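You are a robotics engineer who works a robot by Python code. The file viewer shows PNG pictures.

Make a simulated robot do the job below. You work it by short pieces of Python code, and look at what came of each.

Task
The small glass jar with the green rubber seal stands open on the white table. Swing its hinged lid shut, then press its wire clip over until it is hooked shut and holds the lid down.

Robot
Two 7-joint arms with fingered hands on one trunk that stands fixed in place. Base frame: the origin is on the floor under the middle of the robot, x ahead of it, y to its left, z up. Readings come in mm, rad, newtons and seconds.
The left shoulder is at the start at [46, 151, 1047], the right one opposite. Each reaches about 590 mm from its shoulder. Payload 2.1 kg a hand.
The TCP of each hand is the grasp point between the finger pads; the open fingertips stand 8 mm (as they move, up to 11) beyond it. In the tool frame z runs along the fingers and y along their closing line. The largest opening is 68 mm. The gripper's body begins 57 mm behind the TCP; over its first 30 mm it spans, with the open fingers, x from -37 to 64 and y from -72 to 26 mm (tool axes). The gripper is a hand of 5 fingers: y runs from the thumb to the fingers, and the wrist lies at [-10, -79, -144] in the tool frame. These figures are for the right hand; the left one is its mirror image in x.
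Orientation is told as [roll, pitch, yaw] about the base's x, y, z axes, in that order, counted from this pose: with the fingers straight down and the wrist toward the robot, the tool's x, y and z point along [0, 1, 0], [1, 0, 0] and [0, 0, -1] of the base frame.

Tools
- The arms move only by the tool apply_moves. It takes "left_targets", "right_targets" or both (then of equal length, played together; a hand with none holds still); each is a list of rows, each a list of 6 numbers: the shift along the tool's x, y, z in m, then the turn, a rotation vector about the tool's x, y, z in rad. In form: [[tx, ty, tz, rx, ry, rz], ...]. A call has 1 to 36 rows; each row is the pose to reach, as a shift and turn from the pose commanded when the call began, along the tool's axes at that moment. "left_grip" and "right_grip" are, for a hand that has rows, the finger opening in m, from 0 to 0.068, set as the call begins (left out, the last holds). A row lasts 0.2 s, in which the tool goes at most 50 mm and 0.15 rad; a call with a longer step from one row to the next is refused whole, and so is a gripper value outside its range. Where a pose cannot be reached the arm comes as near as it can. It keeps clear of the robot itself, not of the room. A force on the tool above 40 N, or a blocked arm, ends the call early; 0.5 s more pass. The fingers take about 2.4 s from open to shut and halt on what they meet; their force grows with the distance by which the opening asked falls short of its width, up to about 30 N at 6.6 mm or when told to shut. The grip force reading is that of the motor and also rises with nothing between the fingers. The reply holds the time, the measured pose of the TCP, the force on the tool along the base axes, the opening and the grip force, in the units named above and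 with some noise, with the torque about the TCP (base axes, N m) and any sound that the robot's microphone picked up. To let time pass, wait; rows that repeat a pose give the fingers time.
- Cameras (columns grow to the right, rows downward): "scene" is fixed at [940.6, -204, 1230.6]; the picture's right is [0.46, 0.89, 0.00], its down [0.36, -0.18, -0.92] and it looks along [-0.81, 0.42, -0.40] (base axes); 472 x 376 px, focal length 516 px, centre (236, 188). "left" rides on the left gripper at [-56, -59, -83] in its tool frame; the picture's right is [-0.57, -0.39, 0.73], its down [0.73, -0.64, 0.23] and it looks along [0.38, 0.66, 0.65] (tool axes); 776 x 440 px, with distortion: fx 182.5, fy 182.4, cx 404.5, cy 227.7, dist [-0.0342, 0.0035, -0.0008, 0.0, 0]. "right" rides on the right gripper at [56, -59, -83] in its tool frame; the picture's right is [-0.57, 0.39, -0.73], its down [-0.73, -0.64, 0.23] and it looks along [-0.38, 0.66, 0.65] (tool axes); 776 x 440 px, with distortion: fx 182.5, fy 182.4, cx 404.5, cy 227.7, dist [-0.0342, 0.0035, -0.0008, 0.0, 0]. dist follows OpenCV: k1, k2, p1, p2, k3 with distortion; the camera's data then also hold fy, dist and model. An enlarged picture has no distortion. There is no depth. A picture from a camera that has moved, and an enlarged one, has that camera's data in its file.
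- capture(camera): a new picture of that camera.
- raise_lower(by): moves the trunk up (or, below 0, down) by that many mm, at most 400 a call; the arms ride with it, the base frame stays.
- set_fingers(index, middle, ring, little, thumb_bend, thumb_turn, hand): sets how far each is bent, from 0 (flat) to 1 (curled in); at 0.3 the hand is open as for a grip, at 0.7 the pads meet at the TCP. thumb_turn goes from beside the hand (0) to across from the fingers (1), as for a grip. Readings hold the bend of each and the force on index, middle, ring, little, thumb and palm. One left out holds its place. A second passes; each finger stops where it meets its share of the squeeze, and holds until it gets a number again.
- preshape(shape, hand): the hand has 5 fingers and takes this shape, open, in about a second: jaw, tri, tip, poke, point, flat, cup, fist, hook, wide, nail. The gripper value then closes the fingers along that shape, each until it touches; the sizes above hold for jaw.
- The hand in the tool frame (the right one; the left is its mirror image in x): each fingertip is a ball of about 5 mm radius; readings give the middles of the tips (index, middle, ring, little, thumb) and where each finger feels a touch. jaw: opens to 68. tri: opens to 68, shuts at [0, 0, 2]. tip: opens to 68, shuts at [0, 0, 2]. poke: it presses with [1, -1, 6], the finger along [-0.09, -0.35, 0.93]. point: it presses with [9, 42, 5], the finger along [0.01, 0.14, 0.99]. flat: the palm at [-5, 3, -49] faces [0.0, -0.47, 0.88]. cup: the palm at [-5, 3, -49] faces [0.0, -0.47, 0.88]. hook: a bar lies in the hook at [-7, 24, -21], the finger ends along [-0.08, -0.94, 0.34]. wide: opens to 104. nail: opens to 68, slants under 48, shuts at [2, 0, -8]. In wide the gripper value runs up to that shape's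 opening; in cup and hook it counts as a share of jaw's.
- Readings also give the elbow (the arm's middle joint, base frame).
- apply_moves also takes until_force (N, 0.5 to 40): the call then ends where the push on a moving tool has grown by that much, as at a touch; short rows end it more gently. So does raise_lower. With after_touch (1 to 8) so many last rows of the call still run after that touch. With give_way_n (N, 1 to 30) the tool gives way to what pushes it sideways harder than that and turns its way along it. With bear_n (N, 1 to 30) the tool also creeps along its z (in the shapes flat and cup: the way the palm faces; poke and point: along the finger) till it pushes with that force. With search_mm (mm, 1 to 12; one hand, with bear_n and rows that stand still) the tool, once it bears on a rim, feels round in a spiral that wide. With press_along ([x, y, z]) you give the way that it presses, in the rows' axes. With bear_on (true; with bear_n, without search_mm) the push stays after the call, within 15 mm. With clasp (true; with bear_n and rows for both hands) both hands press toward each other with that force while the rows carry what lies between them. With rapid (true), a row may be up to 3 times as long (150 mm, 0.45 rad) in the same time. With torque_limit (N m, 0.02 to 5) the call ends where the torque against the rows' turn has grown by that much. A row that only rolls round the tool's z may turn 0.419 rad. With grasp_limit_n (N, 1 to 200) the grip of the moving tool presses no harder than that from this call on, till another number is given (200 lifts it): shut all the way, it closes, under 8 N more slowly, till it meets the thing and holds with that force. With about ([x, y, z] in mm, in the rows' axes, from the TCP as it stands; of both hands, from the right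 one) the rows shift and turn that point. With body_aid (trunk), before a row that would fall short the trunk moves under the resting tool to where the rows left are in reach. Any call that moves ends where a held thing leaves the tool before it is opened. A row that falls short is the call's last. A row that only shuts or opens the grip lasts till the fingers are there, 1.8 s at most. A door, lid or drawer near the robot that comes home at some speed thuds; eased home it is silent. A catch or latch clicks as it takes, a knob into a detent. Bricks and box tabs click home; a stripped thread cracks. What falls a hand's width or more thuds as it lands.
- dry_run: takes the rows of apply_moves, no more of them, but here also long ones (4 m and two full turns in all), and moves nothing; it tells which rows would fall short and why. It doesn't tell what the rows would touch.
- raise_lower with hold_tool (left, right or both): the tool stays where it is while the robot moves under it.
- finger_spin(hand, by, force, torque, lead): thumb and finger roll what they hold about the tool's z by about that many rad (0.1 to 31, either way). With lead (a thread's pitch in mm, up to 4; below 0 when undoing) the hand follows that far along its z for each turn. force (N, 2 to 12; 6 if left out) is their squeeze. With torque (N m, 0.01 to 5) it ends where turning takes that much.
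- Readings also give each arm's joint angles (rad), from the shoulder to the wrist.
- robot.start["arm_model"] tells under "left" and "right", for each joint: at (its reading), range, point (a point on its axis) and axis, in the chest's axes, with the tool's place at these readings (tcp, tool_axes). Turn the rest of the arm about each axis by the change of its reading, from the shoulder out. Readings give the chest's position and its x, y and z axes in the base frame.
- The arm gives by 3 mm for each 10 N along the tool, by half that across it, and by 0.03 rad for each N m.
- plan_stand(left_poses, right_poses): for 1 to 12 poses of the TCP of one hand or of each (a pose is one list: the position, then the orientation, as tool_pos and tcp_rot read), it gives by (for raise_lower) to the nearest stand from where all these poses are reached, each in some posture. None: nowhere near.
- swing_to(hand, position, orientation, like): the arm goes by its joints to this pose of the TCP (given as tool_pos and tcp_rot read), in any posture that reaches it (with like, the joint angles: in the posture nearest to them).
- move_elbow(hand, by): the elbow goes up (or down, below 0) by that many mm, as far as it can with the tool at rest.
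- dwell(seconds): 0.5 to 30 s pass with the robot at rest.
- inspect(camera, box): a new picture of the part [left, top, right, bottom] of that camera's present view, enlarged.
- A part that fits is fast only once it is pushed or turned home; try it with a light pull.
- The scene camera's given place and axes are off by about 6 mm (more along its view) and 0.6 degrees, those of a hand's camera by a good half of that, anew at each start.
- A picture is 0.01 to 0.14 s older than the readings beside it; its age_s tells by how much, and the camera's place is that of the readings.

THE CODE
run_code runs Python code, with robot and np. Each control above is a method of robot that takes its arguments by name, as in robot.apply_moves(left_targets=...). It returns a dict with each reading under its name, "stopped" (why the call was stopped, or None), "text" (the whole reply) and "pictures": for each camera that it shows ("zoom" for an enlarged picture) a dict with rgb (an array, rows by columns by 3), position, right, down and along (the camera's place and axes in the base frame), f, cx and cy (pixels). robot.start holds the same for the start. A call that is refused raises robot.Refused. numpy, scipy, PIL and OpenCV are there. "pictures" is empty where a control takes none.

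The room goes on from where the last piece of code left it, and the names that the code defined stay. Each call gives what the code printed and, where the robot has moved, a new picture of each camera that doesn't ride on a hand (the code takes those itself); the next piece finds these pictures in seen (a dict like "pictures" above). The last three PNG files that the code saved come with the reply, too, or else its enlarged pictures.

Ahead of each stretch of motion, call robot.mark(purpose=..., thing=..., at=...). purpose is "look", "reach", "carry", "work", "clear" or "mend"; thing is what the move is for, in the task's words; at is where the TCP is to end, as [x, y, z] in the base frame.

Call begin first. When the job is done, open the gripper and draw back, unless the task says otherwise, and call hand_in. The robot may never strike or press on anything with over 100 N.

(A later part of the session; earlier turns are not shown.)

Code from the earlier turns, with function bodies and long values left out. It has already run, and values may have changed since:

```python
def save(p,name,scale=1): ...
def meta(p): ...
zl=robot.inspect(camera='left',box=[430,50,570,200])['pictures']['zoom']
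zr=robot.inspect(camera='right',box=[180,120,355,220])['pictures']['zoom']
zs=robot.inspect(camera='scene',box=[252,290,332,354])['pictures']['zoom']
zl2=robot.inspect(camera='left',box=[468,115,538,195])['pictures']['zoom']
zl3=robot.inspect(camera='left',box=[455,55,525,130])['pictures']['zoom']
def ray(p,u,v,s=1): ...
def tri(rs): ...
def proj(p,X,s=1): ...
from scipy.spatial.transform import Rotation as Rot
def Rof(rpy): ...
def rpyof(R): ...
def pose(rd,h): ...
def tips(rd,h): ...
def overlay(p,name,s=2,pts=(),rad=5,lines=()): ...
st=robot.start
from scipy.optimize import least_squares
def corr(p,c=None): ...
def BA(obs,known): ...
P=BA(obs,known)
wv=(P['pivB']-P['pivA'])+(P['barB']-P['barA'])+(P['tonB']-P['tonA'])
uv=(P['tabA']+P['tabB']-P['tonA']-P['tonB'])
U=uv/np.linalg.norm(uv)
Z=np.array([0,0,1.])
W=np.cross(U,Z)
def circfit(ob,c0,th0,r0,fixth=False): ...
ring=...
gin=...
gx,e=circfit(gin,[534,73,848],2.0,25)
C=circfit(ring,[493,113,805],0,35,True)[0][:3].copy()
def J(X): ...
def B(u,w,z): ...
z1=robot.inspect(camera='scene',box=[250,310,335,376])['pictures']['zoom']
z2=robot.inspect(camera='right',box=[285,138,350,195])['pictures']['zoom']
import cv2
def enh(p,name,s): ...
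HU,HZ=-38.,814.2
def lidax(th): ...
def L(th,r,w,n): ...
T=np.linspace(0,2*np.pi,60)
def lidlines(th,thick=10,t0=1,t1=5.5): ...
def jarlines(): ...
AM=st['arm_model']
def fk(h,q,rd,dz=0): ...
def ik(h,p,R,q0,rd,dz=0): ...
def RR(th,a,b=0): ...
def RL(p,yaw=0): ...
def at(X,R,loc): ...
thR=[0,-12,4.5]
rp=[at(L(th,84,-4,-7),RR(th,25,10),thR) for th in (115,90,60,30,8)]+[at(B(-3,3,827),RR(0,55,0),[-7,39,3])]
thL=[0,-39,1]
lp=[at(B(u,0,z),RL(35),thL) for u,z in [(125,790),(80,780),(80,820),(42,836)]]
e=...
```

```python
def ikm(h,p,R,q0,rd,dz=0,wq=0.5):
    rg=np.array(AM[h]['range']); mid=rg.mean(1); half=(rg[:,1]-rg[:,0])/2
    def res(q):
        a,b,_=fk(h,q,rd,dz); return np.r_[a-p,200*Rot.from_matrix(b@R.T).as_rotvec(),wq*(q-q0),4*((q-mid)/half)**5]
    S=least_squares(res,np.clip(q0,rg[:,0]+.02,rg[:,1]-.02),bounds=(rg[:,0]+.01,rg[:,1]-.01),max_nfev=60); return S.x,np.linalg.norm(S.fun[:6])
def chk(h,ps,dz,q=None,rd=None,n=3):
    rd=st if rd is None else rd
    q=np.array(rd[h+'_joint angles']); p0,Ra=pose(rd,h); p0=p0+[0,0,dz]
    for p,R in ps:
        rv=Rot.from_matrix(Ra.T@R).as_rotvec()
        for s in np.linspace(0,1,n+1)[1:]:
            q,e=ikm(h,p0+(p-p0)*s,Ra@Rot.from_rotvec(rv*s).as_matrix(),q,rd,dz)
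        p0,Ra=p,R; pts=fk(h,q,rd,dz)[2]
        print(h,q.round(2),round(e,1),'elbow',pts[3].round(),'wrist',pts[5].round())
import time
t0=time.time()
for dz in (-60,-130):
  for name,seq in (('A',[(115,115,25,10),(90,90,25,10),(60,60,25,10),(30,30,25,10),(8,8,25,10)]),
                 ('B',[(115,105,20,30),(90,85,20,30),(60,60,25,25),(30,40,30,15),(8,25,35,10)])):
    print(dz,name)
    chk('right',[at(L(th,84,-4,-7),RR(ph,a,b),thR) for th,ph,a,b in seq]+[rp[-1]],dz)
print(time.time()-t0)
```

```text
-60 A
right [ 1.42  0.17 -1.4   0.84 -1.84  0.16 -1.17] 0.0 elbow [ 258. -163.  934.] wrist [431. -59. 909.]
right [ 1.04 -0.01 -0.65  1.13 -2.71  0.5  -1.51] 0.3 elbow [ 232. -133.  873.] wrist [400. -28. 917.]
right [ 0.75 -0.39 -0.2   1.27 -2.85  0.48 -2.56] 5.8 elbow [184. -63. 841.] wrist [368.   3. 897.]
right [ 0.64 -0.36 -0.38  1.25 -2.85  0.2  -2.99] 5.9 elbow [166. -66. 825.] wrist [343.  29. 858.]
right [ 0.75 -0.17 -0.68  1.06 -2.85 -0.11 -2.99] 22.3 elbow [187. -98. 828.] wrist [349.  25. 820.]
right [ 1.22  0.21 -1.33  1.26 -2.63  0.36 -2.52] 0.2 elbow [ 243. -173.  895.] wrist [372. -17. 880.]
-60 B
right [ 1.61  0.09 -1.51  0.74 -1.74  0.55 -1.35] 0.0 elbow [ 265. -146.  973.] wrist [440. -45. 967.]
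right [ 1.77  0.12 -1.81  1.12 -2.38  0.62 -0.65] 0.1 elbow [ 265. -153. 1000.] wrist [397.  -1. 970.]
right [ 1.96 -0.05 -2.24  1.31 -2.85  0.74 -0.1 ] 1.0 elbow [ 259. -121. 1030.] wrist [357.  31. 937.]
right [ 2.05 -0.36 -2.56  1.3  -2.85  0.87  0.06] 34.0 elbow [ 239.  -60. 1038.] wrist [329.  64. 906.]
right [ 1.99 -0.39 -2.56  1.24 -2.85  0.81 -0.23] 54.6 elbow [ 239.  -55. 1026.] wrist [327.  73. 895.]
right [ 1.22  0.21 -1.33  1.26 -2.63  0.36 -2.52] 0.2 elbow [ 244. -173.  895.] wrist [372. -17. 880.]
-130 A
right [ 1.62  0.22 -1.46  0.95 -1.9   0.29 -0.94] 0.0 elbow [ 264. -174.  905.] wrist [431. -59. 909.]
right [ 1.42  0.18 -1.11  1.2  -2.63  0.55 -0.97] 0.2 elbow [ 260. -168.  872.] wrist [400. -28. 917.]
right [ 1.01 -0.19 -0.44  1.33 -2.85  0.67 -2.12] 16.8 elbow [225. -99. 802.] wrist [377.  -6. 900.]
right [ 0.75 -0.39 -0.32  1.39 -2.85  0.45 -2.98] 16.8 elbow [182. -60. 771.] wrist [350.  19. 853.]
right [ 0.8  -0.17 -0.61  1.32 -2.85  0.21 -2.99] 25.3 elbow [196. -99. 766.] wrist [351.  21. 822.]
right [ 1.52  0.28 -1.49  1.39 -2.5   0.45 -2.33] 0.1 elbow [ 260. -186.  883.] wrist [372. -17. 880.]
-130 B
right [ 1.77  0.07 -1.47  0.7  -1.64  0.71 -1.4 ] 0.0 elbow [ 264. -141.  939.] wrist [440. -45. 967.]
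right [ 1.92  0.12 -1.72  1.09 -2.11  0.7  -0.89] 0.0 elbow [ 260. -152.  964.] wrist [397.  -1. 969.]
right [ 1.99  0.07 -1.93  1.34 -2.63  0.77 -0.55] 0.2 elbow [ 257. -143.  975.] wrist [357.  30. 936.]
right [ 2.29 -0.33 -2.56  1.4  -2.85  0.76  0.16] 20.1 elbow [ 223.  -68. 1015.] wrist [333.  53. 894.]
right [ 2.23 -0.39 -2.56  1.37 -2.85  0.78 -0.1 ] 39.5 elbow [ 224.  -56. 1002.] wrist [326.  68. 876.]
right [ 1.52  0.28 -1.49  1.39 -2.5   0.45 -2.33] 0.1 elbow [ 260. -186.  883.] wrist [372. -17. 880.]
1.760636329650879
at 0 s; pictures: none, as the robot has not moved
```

```python
def prof(th):
    k=[7,30,60,90,115]
    return np.interp(th,k,[12,33,60,90,115]),np.interp(th,k,[44,40,34,28,25]),np.interp(th,k,[-18,-17,-8,6,15])
thR=[0,-13,4.5]
def arcpose(th,r=84,w=-4,n=None):
    n=np.interp(th,[7,115],[-6,-8]) if n is None else n
    return at(L(th,r,w,n),RR(*prof(th)),thR)
hold=at(B(-3,3,827),RR(0,58,-12),[-7,39,3])
rp=[arcpose(t) for t in (115,90,75,60,45,30,7)]+[hold]
for dz in (0,-80,-130):
    print(dz);chk('right',rp,dz)
def rows(cur,ps):
    p0,Ra=cur
    return [[float(x) for x in np.r_[Ra.T@(p-p0)/1000,Rot.from_matrix(Ra.T@R).as_rotvec()]] for p,R in ps]
print(robot.plan_stand(right_poses=[list(p)+list(rpyof(R)) for p,R in rp])['text'])
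print(robot.dry_run(right_targets=rows(pose(st,'right'),rp))['text'])
print(robot.dry_run(left_targets=rows(pose(st,'left'),lp))['text'])
```

```text
0
right [ 1.26 -0.03 -1.01  0.46 -1.28  0.32 -2.22] 0.3 elbow [ 249. -123.  969.] wrist [436. -61. 922.]
right [ 1.36  0.1  -1.69  0.83 -1.14 -0.27 -2.13] 0.1 elbow [ 253. -148.  974.] wrist [406. -34. 905.]
right [ 1.24  0.05 -1.52  0.76 -1.73 -0.35 -1.99] 0.0 elbow [ 244. -138.  954.] wrist [399. -26. 886.]
right [ 1.26 -0.05 -1.72  0.54 -1.97 -0.59 -1.84] 0.1 elbow [ 241. -114.  955.] wrist [401. -22. 870.]
right [ 1.25 -0.18 -1.85  0.31 -2.13 -0.73 -1.79] 2.3 elbow [234. -89. 953.] wrist [403. -19. 863.]
right [ 1.26 -0.2  -1.94  0.27 -2.23 -0.78 -1.89] 8.3 elbow [232. -84. 952.] wrist [402. -18. 863.]
right [ 1.27 -0.23 -2.04  0.27 -2.33 -0.68 -2.1 ] 6.8 elbow [230. -78. 953.] wrist [398.  -6. 865.]
right [ 1.47  0.04 -2.12  0.78 -2.32 -0.29 -2.26] 0.1 elbow [ 256. -138.  987.] wrist [404. -38. 889.]
-80
right [ 1.51  0.17 -1.42  0.84 -1.64  0.3  -1.33] 0.0 elbow [ 262. -164.  933.] wrist [437. -61. 922.]
right [ 1.09  0.01 -0.68  1.1  -2.54  0.43 -1.6 ] 0.2 elbow [ 237. -138.  861.] wrist [406. -34. 905.]
right [ 1.03 -0.01 -0.67  1.1  -2.34  0.25 -2.08] 0.1 elbow [ 230. -132.  850.] wrist [400. -26. 886.]
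right [ 1.26  0.13 -1.25  1.02 -1.97 -0.16 -2.19] 0.0 elbow [ 249. -155.  884.] wrist [402. -22. 870.]
right [ 1.43  0.11 -1.63  0.94 -1.94 -0.39 -2.13] 0.0 elbow [ 258. -150.  910.] wrist [405. -19. 862.]
right [ 1.5   0.05 -1.83  0.84 -2.08 -0.51 -2.07] 0.0 elbow [ 260. -137.  921.] wrist [411. -16. 858.]
right [ 1.55  0.02 -1.92  0.86 -2.19 -0.4  -2.25] 0.0 elbow [ 261. -131.  929.] wrist [405.  -5. 861.]
right [ 1.76  0.15 -2.13  1.11 -2.24 -0.15 -2.2 ] 0.1 elbow [ 265. -163.  969.] wrist [404. -38. 889.]
-130
right [ 1.63  0.19 -1.42  0.88 -1.65  0.4  -1.23] 0.0 elbow [ 264. -168.  910.] wrist [437. -61. 922.]
right [ 1.29  0.11 -0.88  1.16 -2.55  0.49 -1.29] 0.2 elbow [ 254. -156.  848.] wrist [406. -34. 905.]
right [ 1.12 -0.01 -0.64  1.18 -2.49  0.4  -1.89] 0.2 elbow [ 241. -133.  818.] wrist [400. -26. 886.]
right [ 1.23  0.1  -0.96  1.13 -2.16  0.11 -2.17] 0.1 elbow [ 249. -152.  834.] wrist [402. -22. 870.]
right [ 1.48  0.16 -1.47  1.07 -1.95 -0.2  -2.16] 0.0 elbow [ 261. -162.  875.] wrist [405. -19. 862.]
right [ 1.63  0.11 -1.79  0.99 -2.03 -0.38 -2.07] 0.0 elbow [ 264. -151.  899.] wrist [411. -16. 858.]
right [ 1.7   0.07 -1.91  1.01 -2.15 -0.31 -2.2 ] 0.0 elbow [ 265. -143.  911.] wrist [405.  -5. 861.]
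right [ 1.96  0.15 -2.23  1.19 -2.25 -0.16 -2.  ] 0.1 elbow [ 260. -163.  961.] wrist [404. -38. 889.]
by: -200.0
right hand would fall short: row 6, 7 (row 6: the arm is stretched; short by 23.0 mm and 0.279 rad; another posture of the arm reaches the last pose; with body_aid the robot looks for a place from which the rows are in reach)
right fingertips at the last pose, as now bent (base frame): [[488.0, 118.0, 828.0], [498.0, 113.0, 828.0], [506.0, 106.0, 830.0], [510.0, 94.0, 840.0], [455.0, 61.0, 788.0]]
every row is in reach
left fingertips at the last pose, as now bent (base frame): [[491.0, 108.0, 899.0], [499.0, 114.0, 899.0], [505.0, 124.0, 901.0], [505.0, 139.0, 906.0], [462.0, 142.0, 836.0]]
at 0 s; pictures: scene
```

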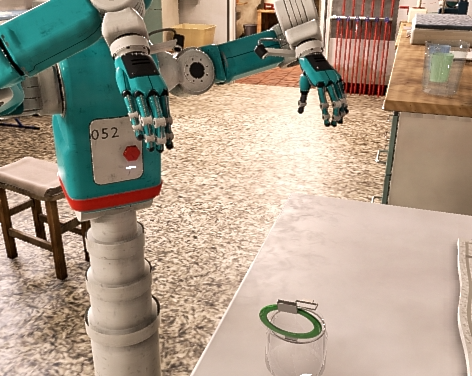

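```python
def show(rd,hs=('left','right')):
    print('clock',rd.get('clock'),'stopped',rd['stopped'])
    for h in hs:
        p,R=pose(rd,h); F=np.array(rd[h+'_wrist_force'])
        print(h,'tcpJ',J(p).round(1),'F(u,w,z)',np.array([F@U,F@W,F[2]]).round(1),'width',rd[h+'_gripper_width'],'ff',rd[h+'_finger forces'],'q',rd[h+'_joint angles'])
        print('   tipsJ',J(tips(rd,h)).round(1).tolist(),'bend',rd[h+'_bend'])
    for k in rd:
        if k not in st and k!='pictures': print('  >>',k,rd[k])
robot.mark(purpose='reach',thing='hinged lid of the glass jar',at=[380,-26,948])
rd=robot.raise_lower(by=-100); print(rd['text'])
cur={h:pose(rd,h) for h in ('left','right')}
def interp(a,b,s):
    rv=Rot.from_matrix(a[1].T@b[1]).as_rotvec(); return (a[0]+(b[0]-a[0])*s,a[1]@Rot.from_rotvec(rv*s).as_matrix())
pre=arcpose(115,r=104,w=-30)
path=[interp(cur['right'],pre,s) for s in np.linspace(0,1,13)[1:]]+[arcpose(t) for t in np.linspace(115,7,19)]+[hold]
print(robot.dry_run(right_targets=rows(cur['right'],path))['text'])
print(robot.dry_run(left_targets=rows(cur['left'],lp))['text'])
```

```text
clock: 1.9
left_tool_pos: [304.1, 257.6, 917.4]
left_tcp_rot: [-0.002, 0.0, 0.001]
left_wrist_force: [0.3, 0.4, 0.1]
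left_wrist_torque: [0.03, 0.01, 0.01]
left_gripper_width: 67.8
left_grip_force: 0.0
left_shape: jaw
left_bend: [0.3, 0.3, 0.3, 0.3, 0.3, 0.97]
left_finger forces: [0.0, 0.0, 0.1, 0.0, 0.0, 0.1]
left_fingertips: [[-4.2, 38.0, 1.5], [7.3, 39.5, 3.1], [17.5, 39.3, -0.2], [27.8, 37.9, -11.6], [-0.2, -38.7, 0.6]]
left_joint angles: [0.742, 1.51, 0.101, 2.236, 1.532, -1.621, 0.66]
left_elbow: [88.6, 367.1, 949.1]
right_tool_pos: [381.0, -25.4, 948.3]
right_tcp_rot: [-0.002, 0.001, 0.001]
right_wrist_force: [-0.3, 0.3, 0.3]
right_wrist_torque: [-0.03, 0.01, 0.01]
right_gripper_width: 67.8
right_grip_force: 0.1
right_shape: jaw
right_bend: [0.3, 0.3, 0.3, 0.3, 0.3, 0.97]
right_finger forces: [0.0, 0.1, 0.0, 0.1, 0.0, 0.0]
right_fingertips: [[3.7, 38.0, 2.2], [-7.0, 38.7, 3.1], [-18.5, 39.6, 0.0], [-27.6, 37.3, -11.8], [-0.2, -39.8, 1.8]]
right_joint angles: [2.063, 0.429, -1.265, 1.787, -1.838, 1.785, -1.861]
right_elbow: [257.0, -219.0, 1016.4]
trunk travel left (down, up): [-188.0, 716.0]
chest position: [42.9, 1.8, 948.7]
chest axes: [[0.9835, -0.0003, -0.1807], [0.0, 1.0, -0.0013], [0.1807, 0.0013, 0.9835]]
every row is in reach
right fingertips at the last pose, as now bent (base frame): [[487.0, 117.0, 828.0], [497.0, 113.0, 828.0], [505.0, 105.0, 830.0], [509.0, 93.0, 839.0], [455.0, 60.0, 788.0]]
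every row is in reach
left fingertips at the last pose, as now bent (base frame): [[491.0, 108.0, 897.0], [499.0, 114.0, 898.0], [505.0, 124.0, 899.0], [505.0, 139.0, 905.0], [462.0, 142.0, 835.0]]
at 2 s; pictures: scene
```

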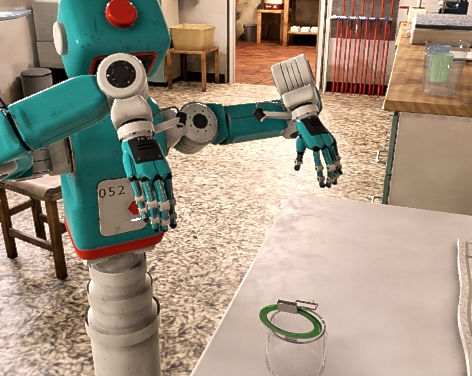

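```python
def handpts(h,g):
    s=1 if h=='right' else -1; y=g/2+5; k=(68-g)/68; out=[]
    def seg(a,b,r):
        for t in np.linspace(0,1,5): out.append(np.r_[(np.array(a)*(1-t)+np.array(b)*t)*[s,1,1],r])
    zt=3*np.sin(np.pi*k)
    for xt,xm,z in ((4,10,2),(-7,-3,3),(-18,-17,0),(-28,-31,-11)):
        tip=[xt,y,z+zt]; pip=[(xt+xm)/2,33-15*k,z-26+5*k]; seg(tip,pip,5.5); seg(pip,[xm,12,-50],6.5)
    tip=[0,-y,1.5+zt]; ip=[0,-36+22*k,-11+3*k]; mcp=[0,-28+10*k,-30]
    seg(tip,ip,5.5);seg(ip,mcp,6.5);seg(mcp,[0,-20,-62],11)
    seg([-10,0,-60],[-10,-79,-144],30); seg([56,-59,-83],[20,-59,-100],14)
    return np.array(out)
def lidpts(th):
    o=[L(th,38+r*np.cos(t),r*np.sin(t),n) for t in T[::2] for r in (12,24,36.5) for n in (-2.5,7)]
    o+=[L(th,r,w,n) for r in (74,79,85,90) for w in (-11,-5,0,5,11) for n in (1,5.5)]
    return np.array(o)
PU,PZ=45.9,799.6
def K(ph,r,w,n):
    t=np.radians(ph); return B(PU+r*np.cos(t)-n*np.sin(t),w,PZ+r*np.sin(t)+n*np.cos(t))
def clippts(ph): return np.array([K(ph,r,w,n) for r in (0,6,13,20,26) for w in (-16,16) for n in (-1.5,1.5)]+[K(ph,r,w,n) for r in (0,26,31,36,41.5) for w in (-7.5,0,7.5) for n in (-1.5,1.5)])
jarpts=np.array([B(r*np.cos(t),r*np.sin(t),z) for t in T for r,z in [(34,811.7),(36.3,805.5),(37,798),(40,792),(40,783),(40,775),(40,760),(40,745)]]+[B(u,w,806.5-(u-33.5)*.47) for u in (36,40,44) for w in (-10,10)])
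def world(h,ps,g):
    H=handpts(h,g); return ps[0]+H[:,:3]@ps[1].T,H[:,3]
def clear(h,ps,g,O):
    X,r=world(h,ps,g); return round(float((np.linalg.norm(X[:,None]-O[None],axis=2).min(1)-r).min()),1)
def low(h,ps,g):
    X,r=world(h,ps,g); return round(float((X[:,2]-r).min()),1)
def ease(n):
    s=np.linspace(0,1,n+1)[1:]; return s-np.sin(2*np.pi*s)/(2*np.pi)*0.7
thL=[0,-25,4.5]
Lst=at(B(118,0,780),RL(24),thL)
pre=arcpose(115,r=98,w=-32)
N=20
pr=[interp(cur['right'],pre,s) for s in ease(N)]; pl=[interp(cur['left'],Lst,s) for s in ease(N)]
print([ (clear('right',p,68,lidpts(115)),clear('right',p,16,lidpts(115))) for p in pr[10:]])
print([ (low('left',p,40),clear('left',p,40,clippts(-18))) for p in pl[10:]])
print('enter',[clear('right',interp(pre,arcpose(115),s),16,lidpts(115)) for s in np.linspace(0,1,6)])
for th in (115,90,60,30,15,7): print(th,clear('right',arcpose(th),16,lidpts(th)),clear('right',arcpose(th),16,np.r_[jarpts,clippts(-18)]),low('right',arcpose(th),16))
rr=[pre]+[arcpose(t) for t in (115,90,60,30,7)]+[hold]*6
ll=[Lst]*7+[at(K(ph,35,0,-6.5),RL(24),thL) for ph in (-20,20,60,90,110)]
print(robot.dry_run(right_targets=rows(cur['right'],rr),left_targets=rows(cur['left'],ll))['text'])
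print('hands',clear('left',ll[-1],40,world('right',hold,68)[0])-6)
```

```text
[(56.6, 64.6), (45.7, 52.7), (36.9, 42.6), (30.8, 34.1), (27.5, 26.3), (26.5, 19.9), (26.9, 15.7), (27.5, 13.2), (28.1, 11.2), (28.9, 9.9)]
[(827.1, 88.3), (816.4, 77.0), (806.8, 66.7), (798.4, 57.7), (791.4, 48.3), (785.9, 41.1), (778.3, 35.9), (771.0, 32.2), (765.5, 29.7), (761.1, 27.8)]
enter [9.9, 6.1, 4.6, 4.4, 3.2, 3.1]
115 3.1 60.9 846.0
90 2.5 58.7 863.6
60 1.4 55.7 839.8
30 0.4 33.5 828.2
15 -0.3 16.1 825.1
7 -0.6 8.3 813.6
every row is in reach
left fingertips at the last pose, as now bent (base frame): [[477.0, 121.0, 892.0], [485.0, 128.0, 893.0], [491.0, 138.0, 894.0], [490.0, 153.0, 897.0], [457.0, 147.0, 822.0]]
right fingertips at the last pose, as now bent (base frame): [[487.0, 117.0, 828.0], [497.0, 113.0, 828.0], [505.0, 105.0, 830.0], [509.0, 93.0, 839.0], [455.0, 60.0, 788.0]]
hands 21.6
at 2 s; pictures: scene
```

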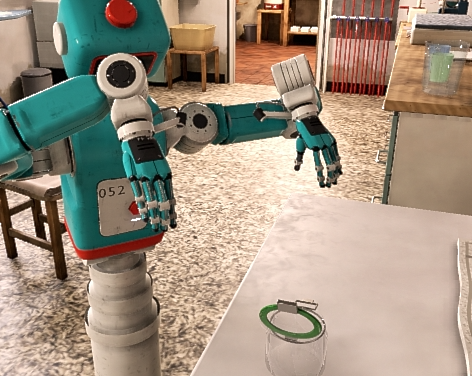

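```python
def go(right=None,left=None,**kw):
    global rd
    a={}
    if right is not None: a['right_targets']=rows(cur['right'],right)
    if left is not None: a['left_targets']=rows(cur['left'],left)
    rd=robot.apply_moves(**a,**kw)
    for h,ps in (('right',right),('left',left)):
        if ps is not None:
            m=pose(rd,h); print(h,'err',(J(m[0])-J(ps[-1][0])).round(1),np.round(Rot.from_matrix(m[1]@ps[-1][1].T).magnitude(),3))
            cur[h]=ps[-1] if (rd['stopped'] is None and 'bear_n' not in kw) else m
    show(rd); return rd
def zoom(cam,X,half):
    p=robot.capture(camera=cam)['pictures'][cam]; p['cam']=cam
    c=proj(corr(p),X)[0]; H_,W_=p['rgb'].shape[:2]; hx=half*W_/H_
    box=[int(max(0,c[0]-hx)),int(max(0,c[1]-half)),int(min(W_,c[0]+hx)),int(min(H_,c[1]+half))]
    z=robot.inspect(camera=cam,box=box)['pictures']['zoom']; z['cam']=cam; return z
robot.mark(purpose='reach',thing='hinged lid of the glass jar',at=[float(x) for x in pre[0]])
go(right=pr,left=pl,right_grip=0.017,left_grip=0.040)
a1=zoom('right',L(115,60,0,0),70); a2=zoom('left',B(40,0,820),75); a3=zoom('scene',L(115,80,-10,0),45)
overlay(corr(a1),'a.png',2,tips(rd,'right'),lines=lidlines(115,7))
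def cliplines(ph): return [[K(ph,r,w,0) for r,w in [(0,-15.7),(26,-15.7),(26,15.7),(0,15.7),(0,-15.7)]],[K(ph,r,w,0) for r,w in [(26,-7.6),(41.6,-7.6),(41.6,7.6),(26,7.6)]]]
overlay(corr(a2),'b.png',2,tips(rd,'left'),lines=lidlines(115,7)+cliplines(-18.3))
overlay(corr(a3),'c.png',2.5,tips(rd,'right'),lines=lidlines(115,7))
```

```text
right err [ 33.5 -75.7  24.3] 0.861
left err [ 67.  -17.5  54.6] 0.703
clock 4.5 stopped stopped in row 12 (left hand): the arm was blocked; the commanded pose is now the measured one
left tcpJ [178.9 -17.5 859.3] F(u,w,z) [-0.5 -0.1 -0.3] width 40.7 ff [0.0, 0.0, 0.1, 0.0, 0.0, 0.1] q [0.234, 0.707, 0.55, 2.279, 1.241, -1.286, -0.023]
   tipsJ [[156.9, -11.8, 869.3], [161.9, -1.4, 867.8], [166.9, 9.0, 870.4], [174.6, 17.9, 876.3], [196.3, -27.3, 843.8]] bend [0.47, 0.47, 0.46, 0.47, 0.46, 1.0]
right tcpJ [ -50.9 -106.4  924.6] F(u,w,z) [0.3 0.  0.4] width 18.1 ff [0.0, 0.1, 0.0, 0.0, 0.0, 0.0] q [1.728, 0.51, -1.119, 1.609, -1.941, 1.286, -1.504]
   tipsJ [[-59.2, -95.7, 922.7], [-62.1, -103.3, 916.8], [-67.2, -112.8, 910.5], [-75.1, -122.6, 908.5], [-38.4, -113.0, 925.9]] bend [0.6, 0.6, 0.6, 0.6, 0.6, 1.0]
  >> left joints allow a turn about the tool's z of [3.316, -1.222]
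  >> right joints allow a turn about the tool's z of [1.222, -1.047]
  >> the left forearm leant on something, up to 18 N 
  >> stops so far 1
  >> stopped in row 12 (left hand) the arm was blocked; the commanded pose is now the measured one
at 5 s; pictures: scene, a.png, b.png, c.png
```

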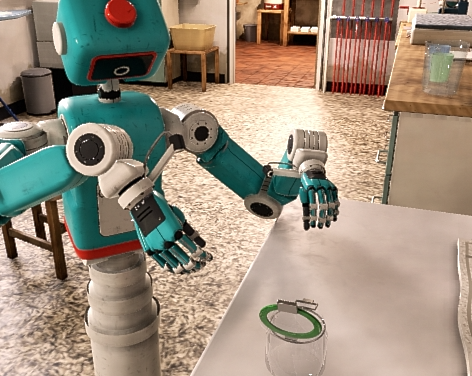

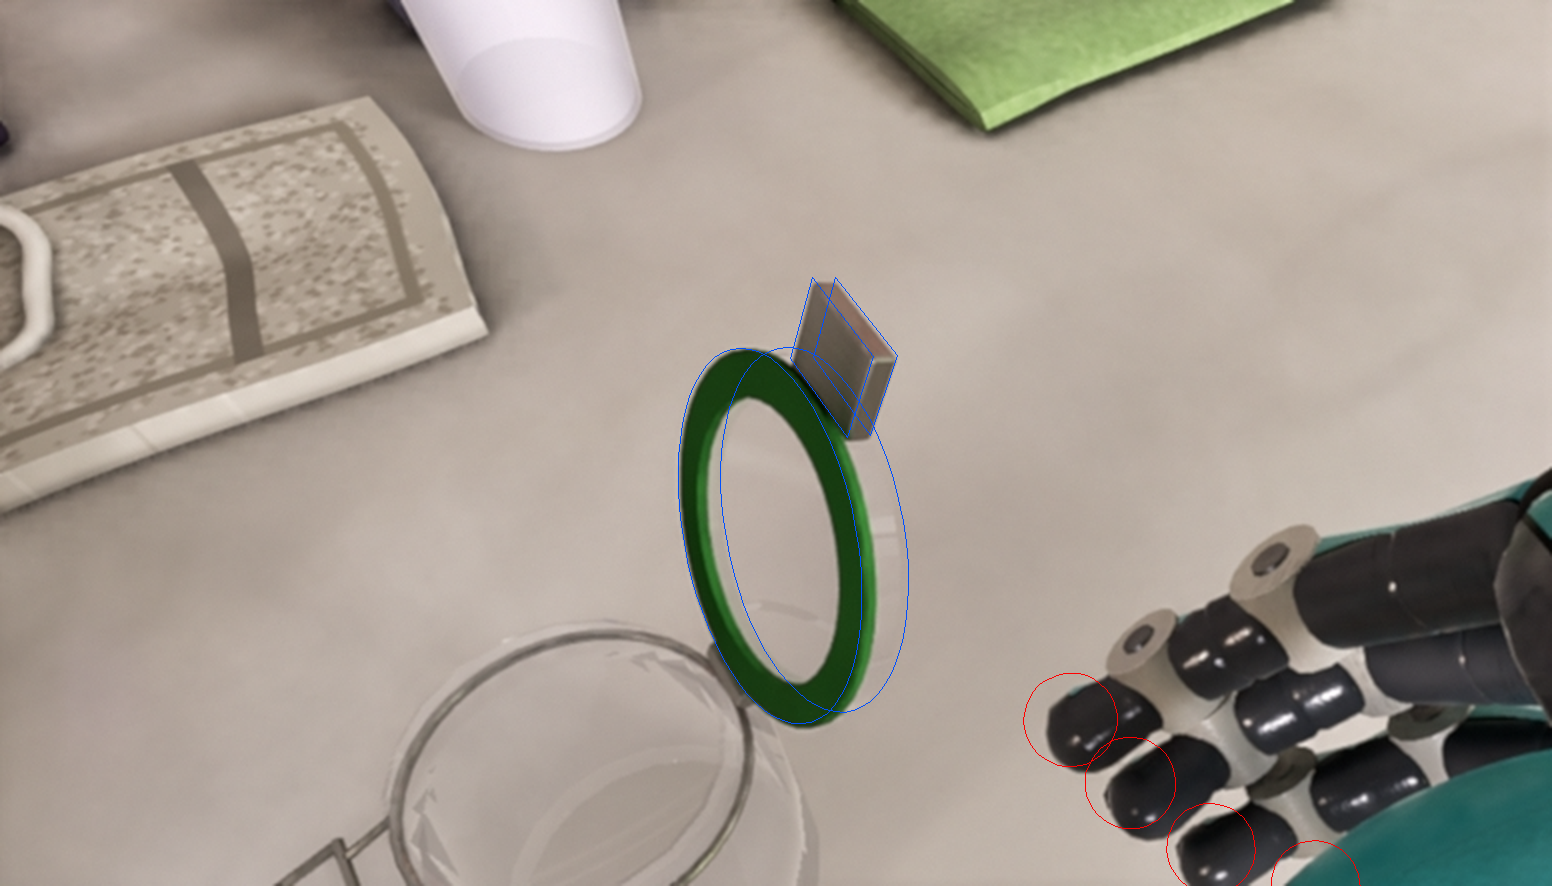

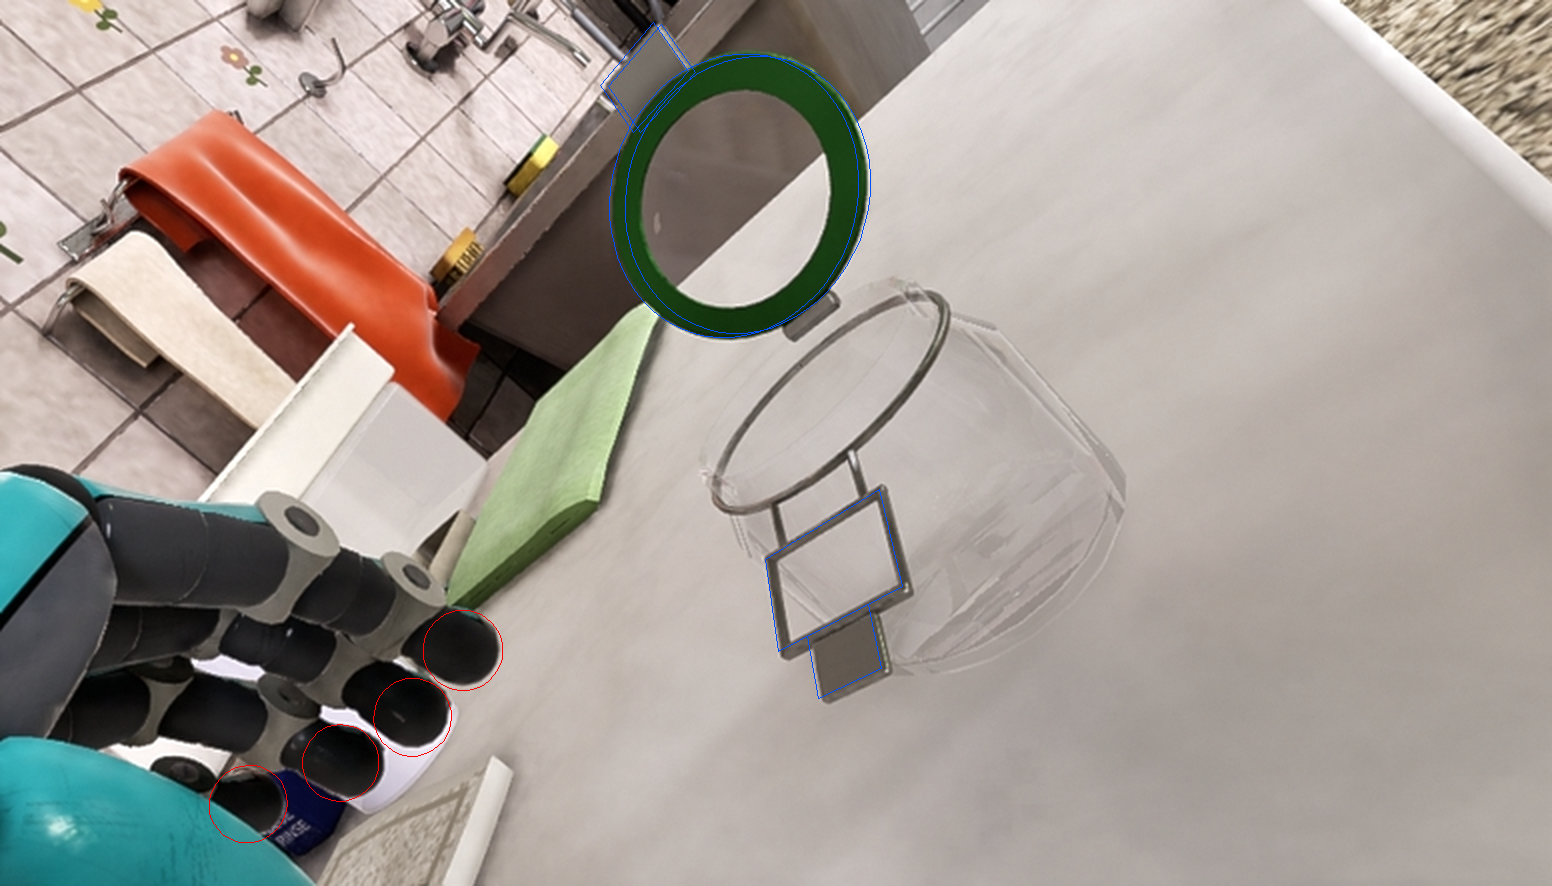

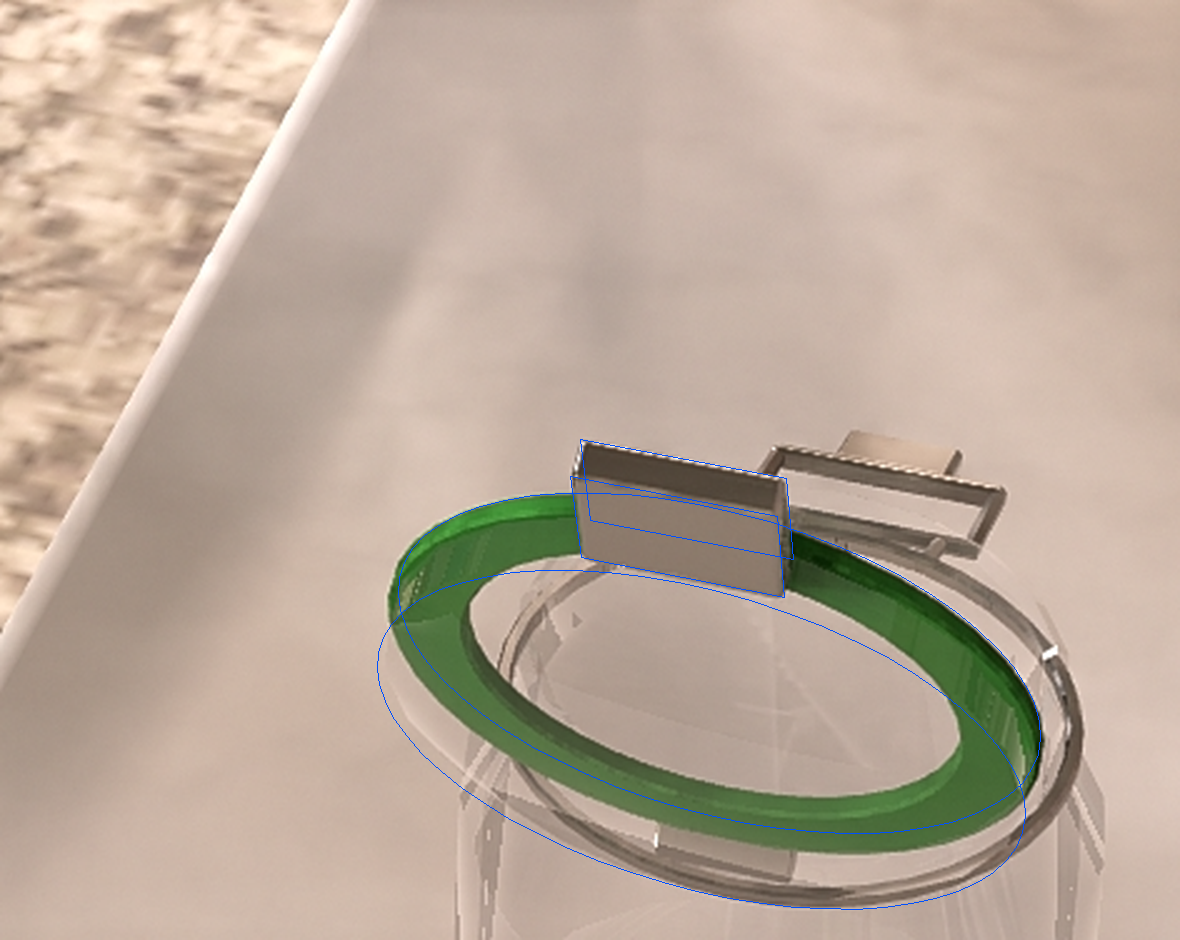

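```python
print(rd['text'])
pts=fk('left',rd['left_joint angles'],rd)[2]; print(pts)
z=robot.inspect(camera='scene',box=[190,115,345,240])['pictures']['zoom']; z['cam']='scene'
overlay(corr(z),'a.png',2.5,pts)
l=robot.capture(camera='left')['pictures']['left']; r=robot.capture(camera='right')['pictures']['right']
save(l,'b.png',1.8);save(r,'c.png',1.8)
```

```text
clock: 4.5
left_tool_pos: [355.0, 227.2, 859.3]
left_tcp_rot: [-0.143, -0.551, -0.312]
left_wrist_force: [0.3, -0.4, -0.3]
left_wrist_torque: [-0.04, -0.01, 0.02]
left_gripper_width: 40.7
left_grip_force: 0.1
left_shape: jaw
left_bend: [0.47, 0.47, 0.46, 0.47, 0.46, 1.0]
left_finger forces: [0.0, 0.0, 0.1, 0.0, 0.0, 0.1]
left_fingertips: [[-4.5, 24.1, 3.8], [7.1, 23.6, 3.6], [18.3, 25.2, -0.1], [28.6, 25.9, -8.2], [-0.4, -25.1, 2.9]]
left_joint angles: [0.234, 0.707, 0.55, 2.279, 1.241, -1.286, -0.023]
left_elbow: [91.1, 302.6, 790.3]
right_tool_pos: [454.8, 1.9, 924.6]
right_tcp_rot: [0.744, 0.193, -0.25]
right_wrist_force: [-0.2, 0.2, 0.4]
right_wrist_torque: [-0.01, -0.02, -0.03]
right_gripper_width: 18.1
right_grip_force: 0.0
right_shape: jaw
right_bend: [0.6, 0.6, 0.6, 0.6, 0.6, 1.0]
right_finger forces: [0.0, 0.1, 0.0, 0.0, 0.0, 0.0]
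right_fingertips: [[4.0, 12.7, 3.0], [-6.0, 12.5, 1.9], [-18.2, 13.2, -0.7], [-28.4, 15.4, -8.0], [-0.5, -14.1, 1.5]]
right_joint angles: [1.728, 0.51, -1.119, 1.609, -1.941, 1.286, -1.504]
right_elbow: [264.3, -236.4, 954.1]
left joints allow a turn about the tool's z of: [3.316, -1.222]
right joints allow a turn about the tool's z of: [1.222, -1.047]
the left forearm leant on something, up to 18 N
trunk travel left (down, up): [-188.0, 716.0]
chest position: [42.9, 1.3, 948.8]
chest axes: [[0.9835, -0.0001, -0.1807], [-0.0001, 1.0, -0.0008], [0.1807, 0.0008, 0.9835]]
stops so far: 1
stopped in row 12 (left hand): the arm was blocked; the commanded pose is now the measured one
[[ 58.332  91.498 945.891]
 [ 58.346 150.699 945.939]
 [ 61.125 193.327 896.282]
 [ 88.781 302.768 790.073]
 [142.338 314.014 832.675]
 [225.199 297.315 940.645]
 [271.883 275.924 921.08 ]]
at 5 s; pictures: a.png, b.png, c.png
```

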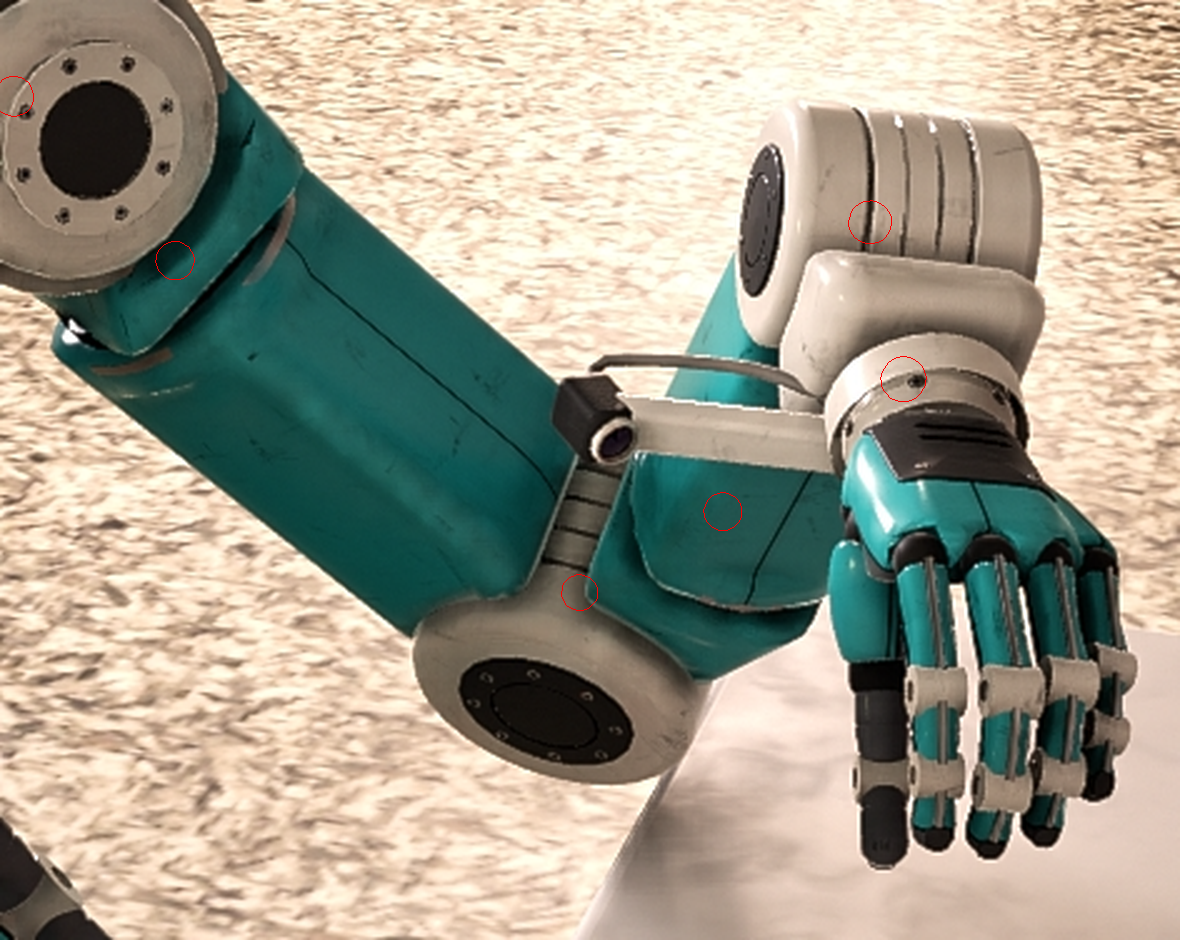

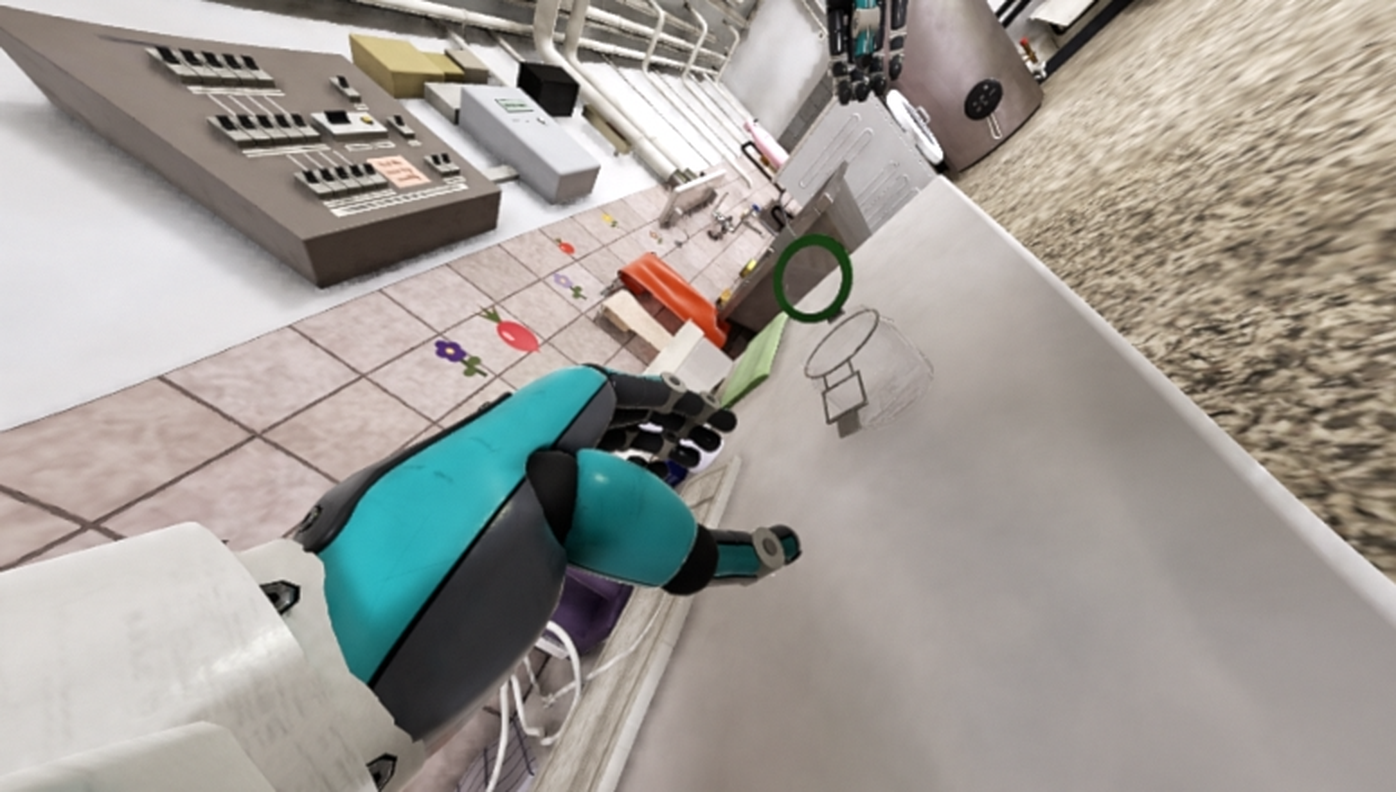

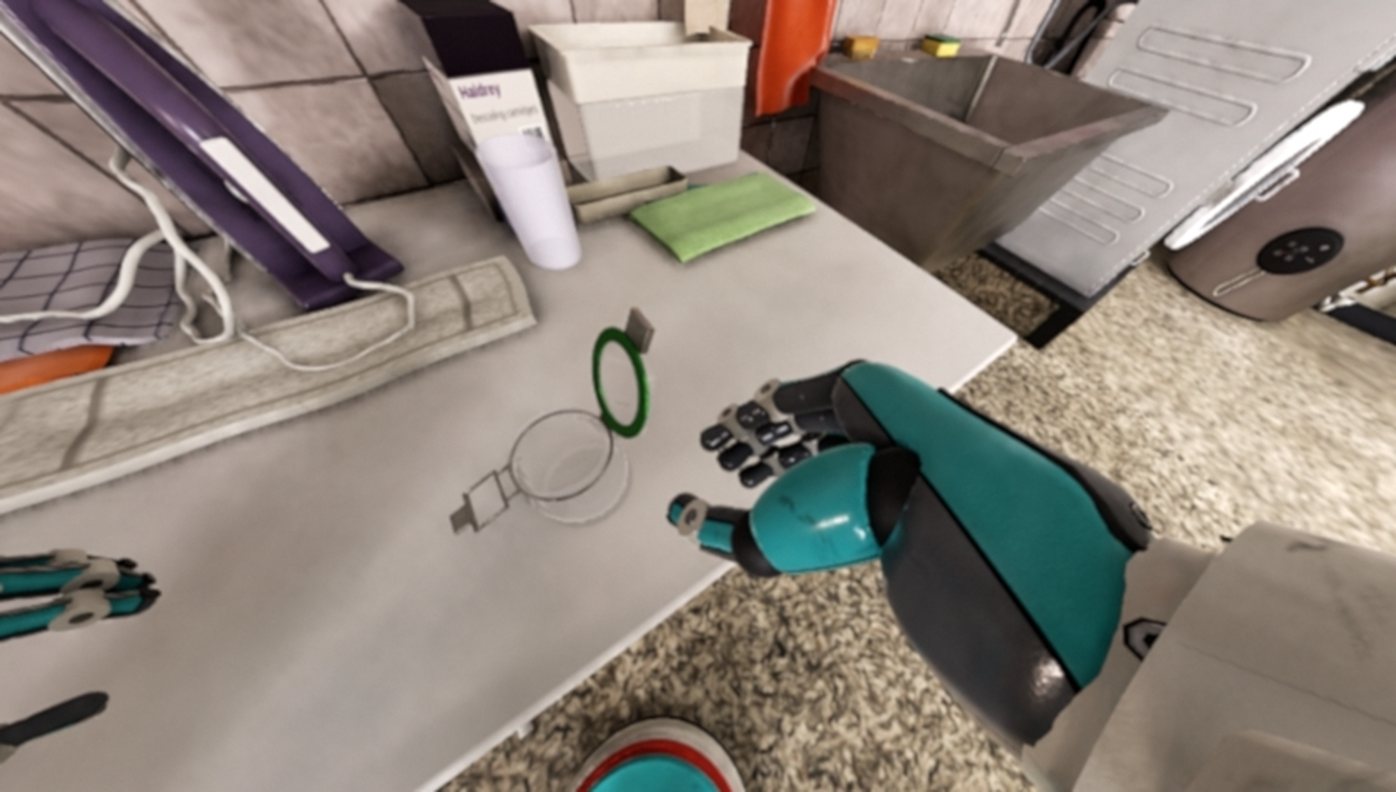

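```python
sc=robot.capture(camera='scene')['pictures']['scene']; sc['cam']='scene'
def onz(p,u_,v_,s,z):
    o,d=ray(corr(p),u_,v_,s); return o+d*(z-o[2])/d[2]
for a in [(290,196),(240,287),(191,375),(470,212)]: print(onz(sc,*a,1,737))
print('left cam edge',onz(zl,1290,50,2,737),onz(zl,1385,850,2,737),onz(a2,1330,0,2,737),onz(a2,1550,200,2,737))
def ike(h,p,R,q0,rd,ez,dz=0):
    rg=np.array(AM[h]['range'])
    def res(q):
        a,b,pt=fk(h,q,rd,dz); return np.r_[a-p,200*Rot.from_matrix(b@R.T).as_rotvec(),0.1*(pt[3][2]-ez),0.1*(q-q0)]
    S=least_squares(res,np.clip(q0,rg[:,0]+.02,rg[:,1]-.02),bounds=(rg[:,0]+.01,rg[:,1]-.01),max_nfev=80); return S.x,np.linalg.norm(S.fun[:6])
for ez in (830,870,910):
    q=np.array(rd['left_joint angles'])
    for p,R in [cur['left'],interp(cur['left'],Lst,.5),Lst]+ll[7:]:
        q,e=ike('left',p,R,q,rd,ez); pts=fk('left',q,rd)[2]; print(ez,q.round(2),round(e,1),pts[3].round(),pts[5].round())
```

```text
[ 23.344 406.824 737.   ]
[296.879 132.935 737.   ]
[445.857 -17.38  737.   ]
[271.8   711.366 737.   ]
left cam edge [510.431 -80.042 737.   ] [329.879  99.458 737.   ] [ 543.717 -116.206  737.   ] [424.159   4.178 737.   ]
830 [ 0.02  0.96  0.53  2.25  1.32 -0.97  0.06] 0.0 [ 62. 337. 830.] [230. 299. 938.]
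830 [-0.02  1.    0.24  2.    1.95 -0.46 -0.77] 0.0 [ 61. 338. 830.] [259. 311. 865.]
830 [ 0.33  0.89 -0.2   1.55  2.85 -0.71 -1.88] 0.2 [104. 318. 811.] [306. 315. 791.]
830 [ 0.53  0.83 -0.4   1.48  2.85 -0.63 -1.9 ] 0.2 [134. 306. 809.] [335. 286. 792.]
830 [ 0.54  0.9  -0.38  1.57  2.85 -0.57 -1.83] 0.1 [131. 316. 820.] [332. 289. 816.]
830 [ 0.64  0.92 -0.45  1.6   2.85 -0.5  -1.77] 0.0 [141. 318. 830.] [341. 280. 837.]
830 [ 0.72  0.88 -0.49  1.58  2.77 -0.47 -1.7 ] 0.0 [154. 311. 830.] [352. 268. 845.]
830 [ 0.78  0.84 -0.54  1.54  2.76 -0.45 -1.7 ] 0.0 [164. 305. 830.] [361. 260. 845.]
870 [-0.24  1.16  0.63  2.25  1.38 -0.74  0.13] 0.0 [ 47. 357. 870.] [230. 299. 938.]
870 [-0.12  1.22  0.17  2.    2.46 -0.27 -1.17] 0.0 [ 61. 357. 870.] [259. 311. 865.]
870 [ 0.33  0.9  -0.2   1.55  2.85 -0.71 -1.87] 0.6 [104. 318. 811.] [306. 315. 791.]
870 [ 0.53  0.83 -0.4   1.48  2.85 -0.63 -1.9 ] 0.6 [134. 306. 810.] [335. 286. 793.]
870 [ 0.54  0.9  -0.38  1.57  2.85 -0.57 -1.82] 0.5 [131. 316. 820.] [332. 289. 817.]
870 [ 0.64  0.92 -0.45  1.6   2.85 -0.5  -1.77] 0.5 [141. 318. 830.] [341. 280. 838.]
870 [ 0.74  0.9  -0.54  1.58  2.85 -0.46 -1.76] 0.4 [155. 314. 835.] [352. 269. 846.]
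870 [ 0.8   0.87 -0.59  1.54  2.85 -0.44 -1.77] 0.4 [164. 308. 835.] [361. 260. 846.]
910 [-0.68  1.31  0.93  2.25  1.41 -0.52  0.2 ] 0.0 [ 40. 367. 910.] [230. 299. 938.]
910 [-0.26  1.42  0.16  2.01  0.36  0.23  1.03] 0.0 [ 69. 367. 910.] [259. 310. 865.]
910 [ 1.44  1.24 -1.9   1.55  0.95  0.93  0.43] 0.0 [145. 350. 910.] [306. 315. 791.]
910 [ 1.54  1.08 -1.99  1.48  1.08  0.9   0.36] 0.0 [176. 333. 910.] [335. 286. 792.]
910 [ 1.45  1.17 -1.77  1.57  0.95  0.77  0.45] 0.0 [160. 342. 910.] [332. 289. 816.]
910 [ 1.42  1.17 -1.63  1.6   0.9   0.66  0.51] 0.0 [161. 342. 910.] [341. 280. 837.]
910 [ 1.45  1.11 -1.61  1.58  0.91  0.61  0.51] 0.0 [172. 336. 910.] [352. 268. 845.]
910 [ 1.48  1.06 -1.64  1.54  0.94  0.6   0.49] 0.0 [181. 329. 910.] [361. 260. 846.]
at 5 s; pictures: none, as the robot has not moved
```

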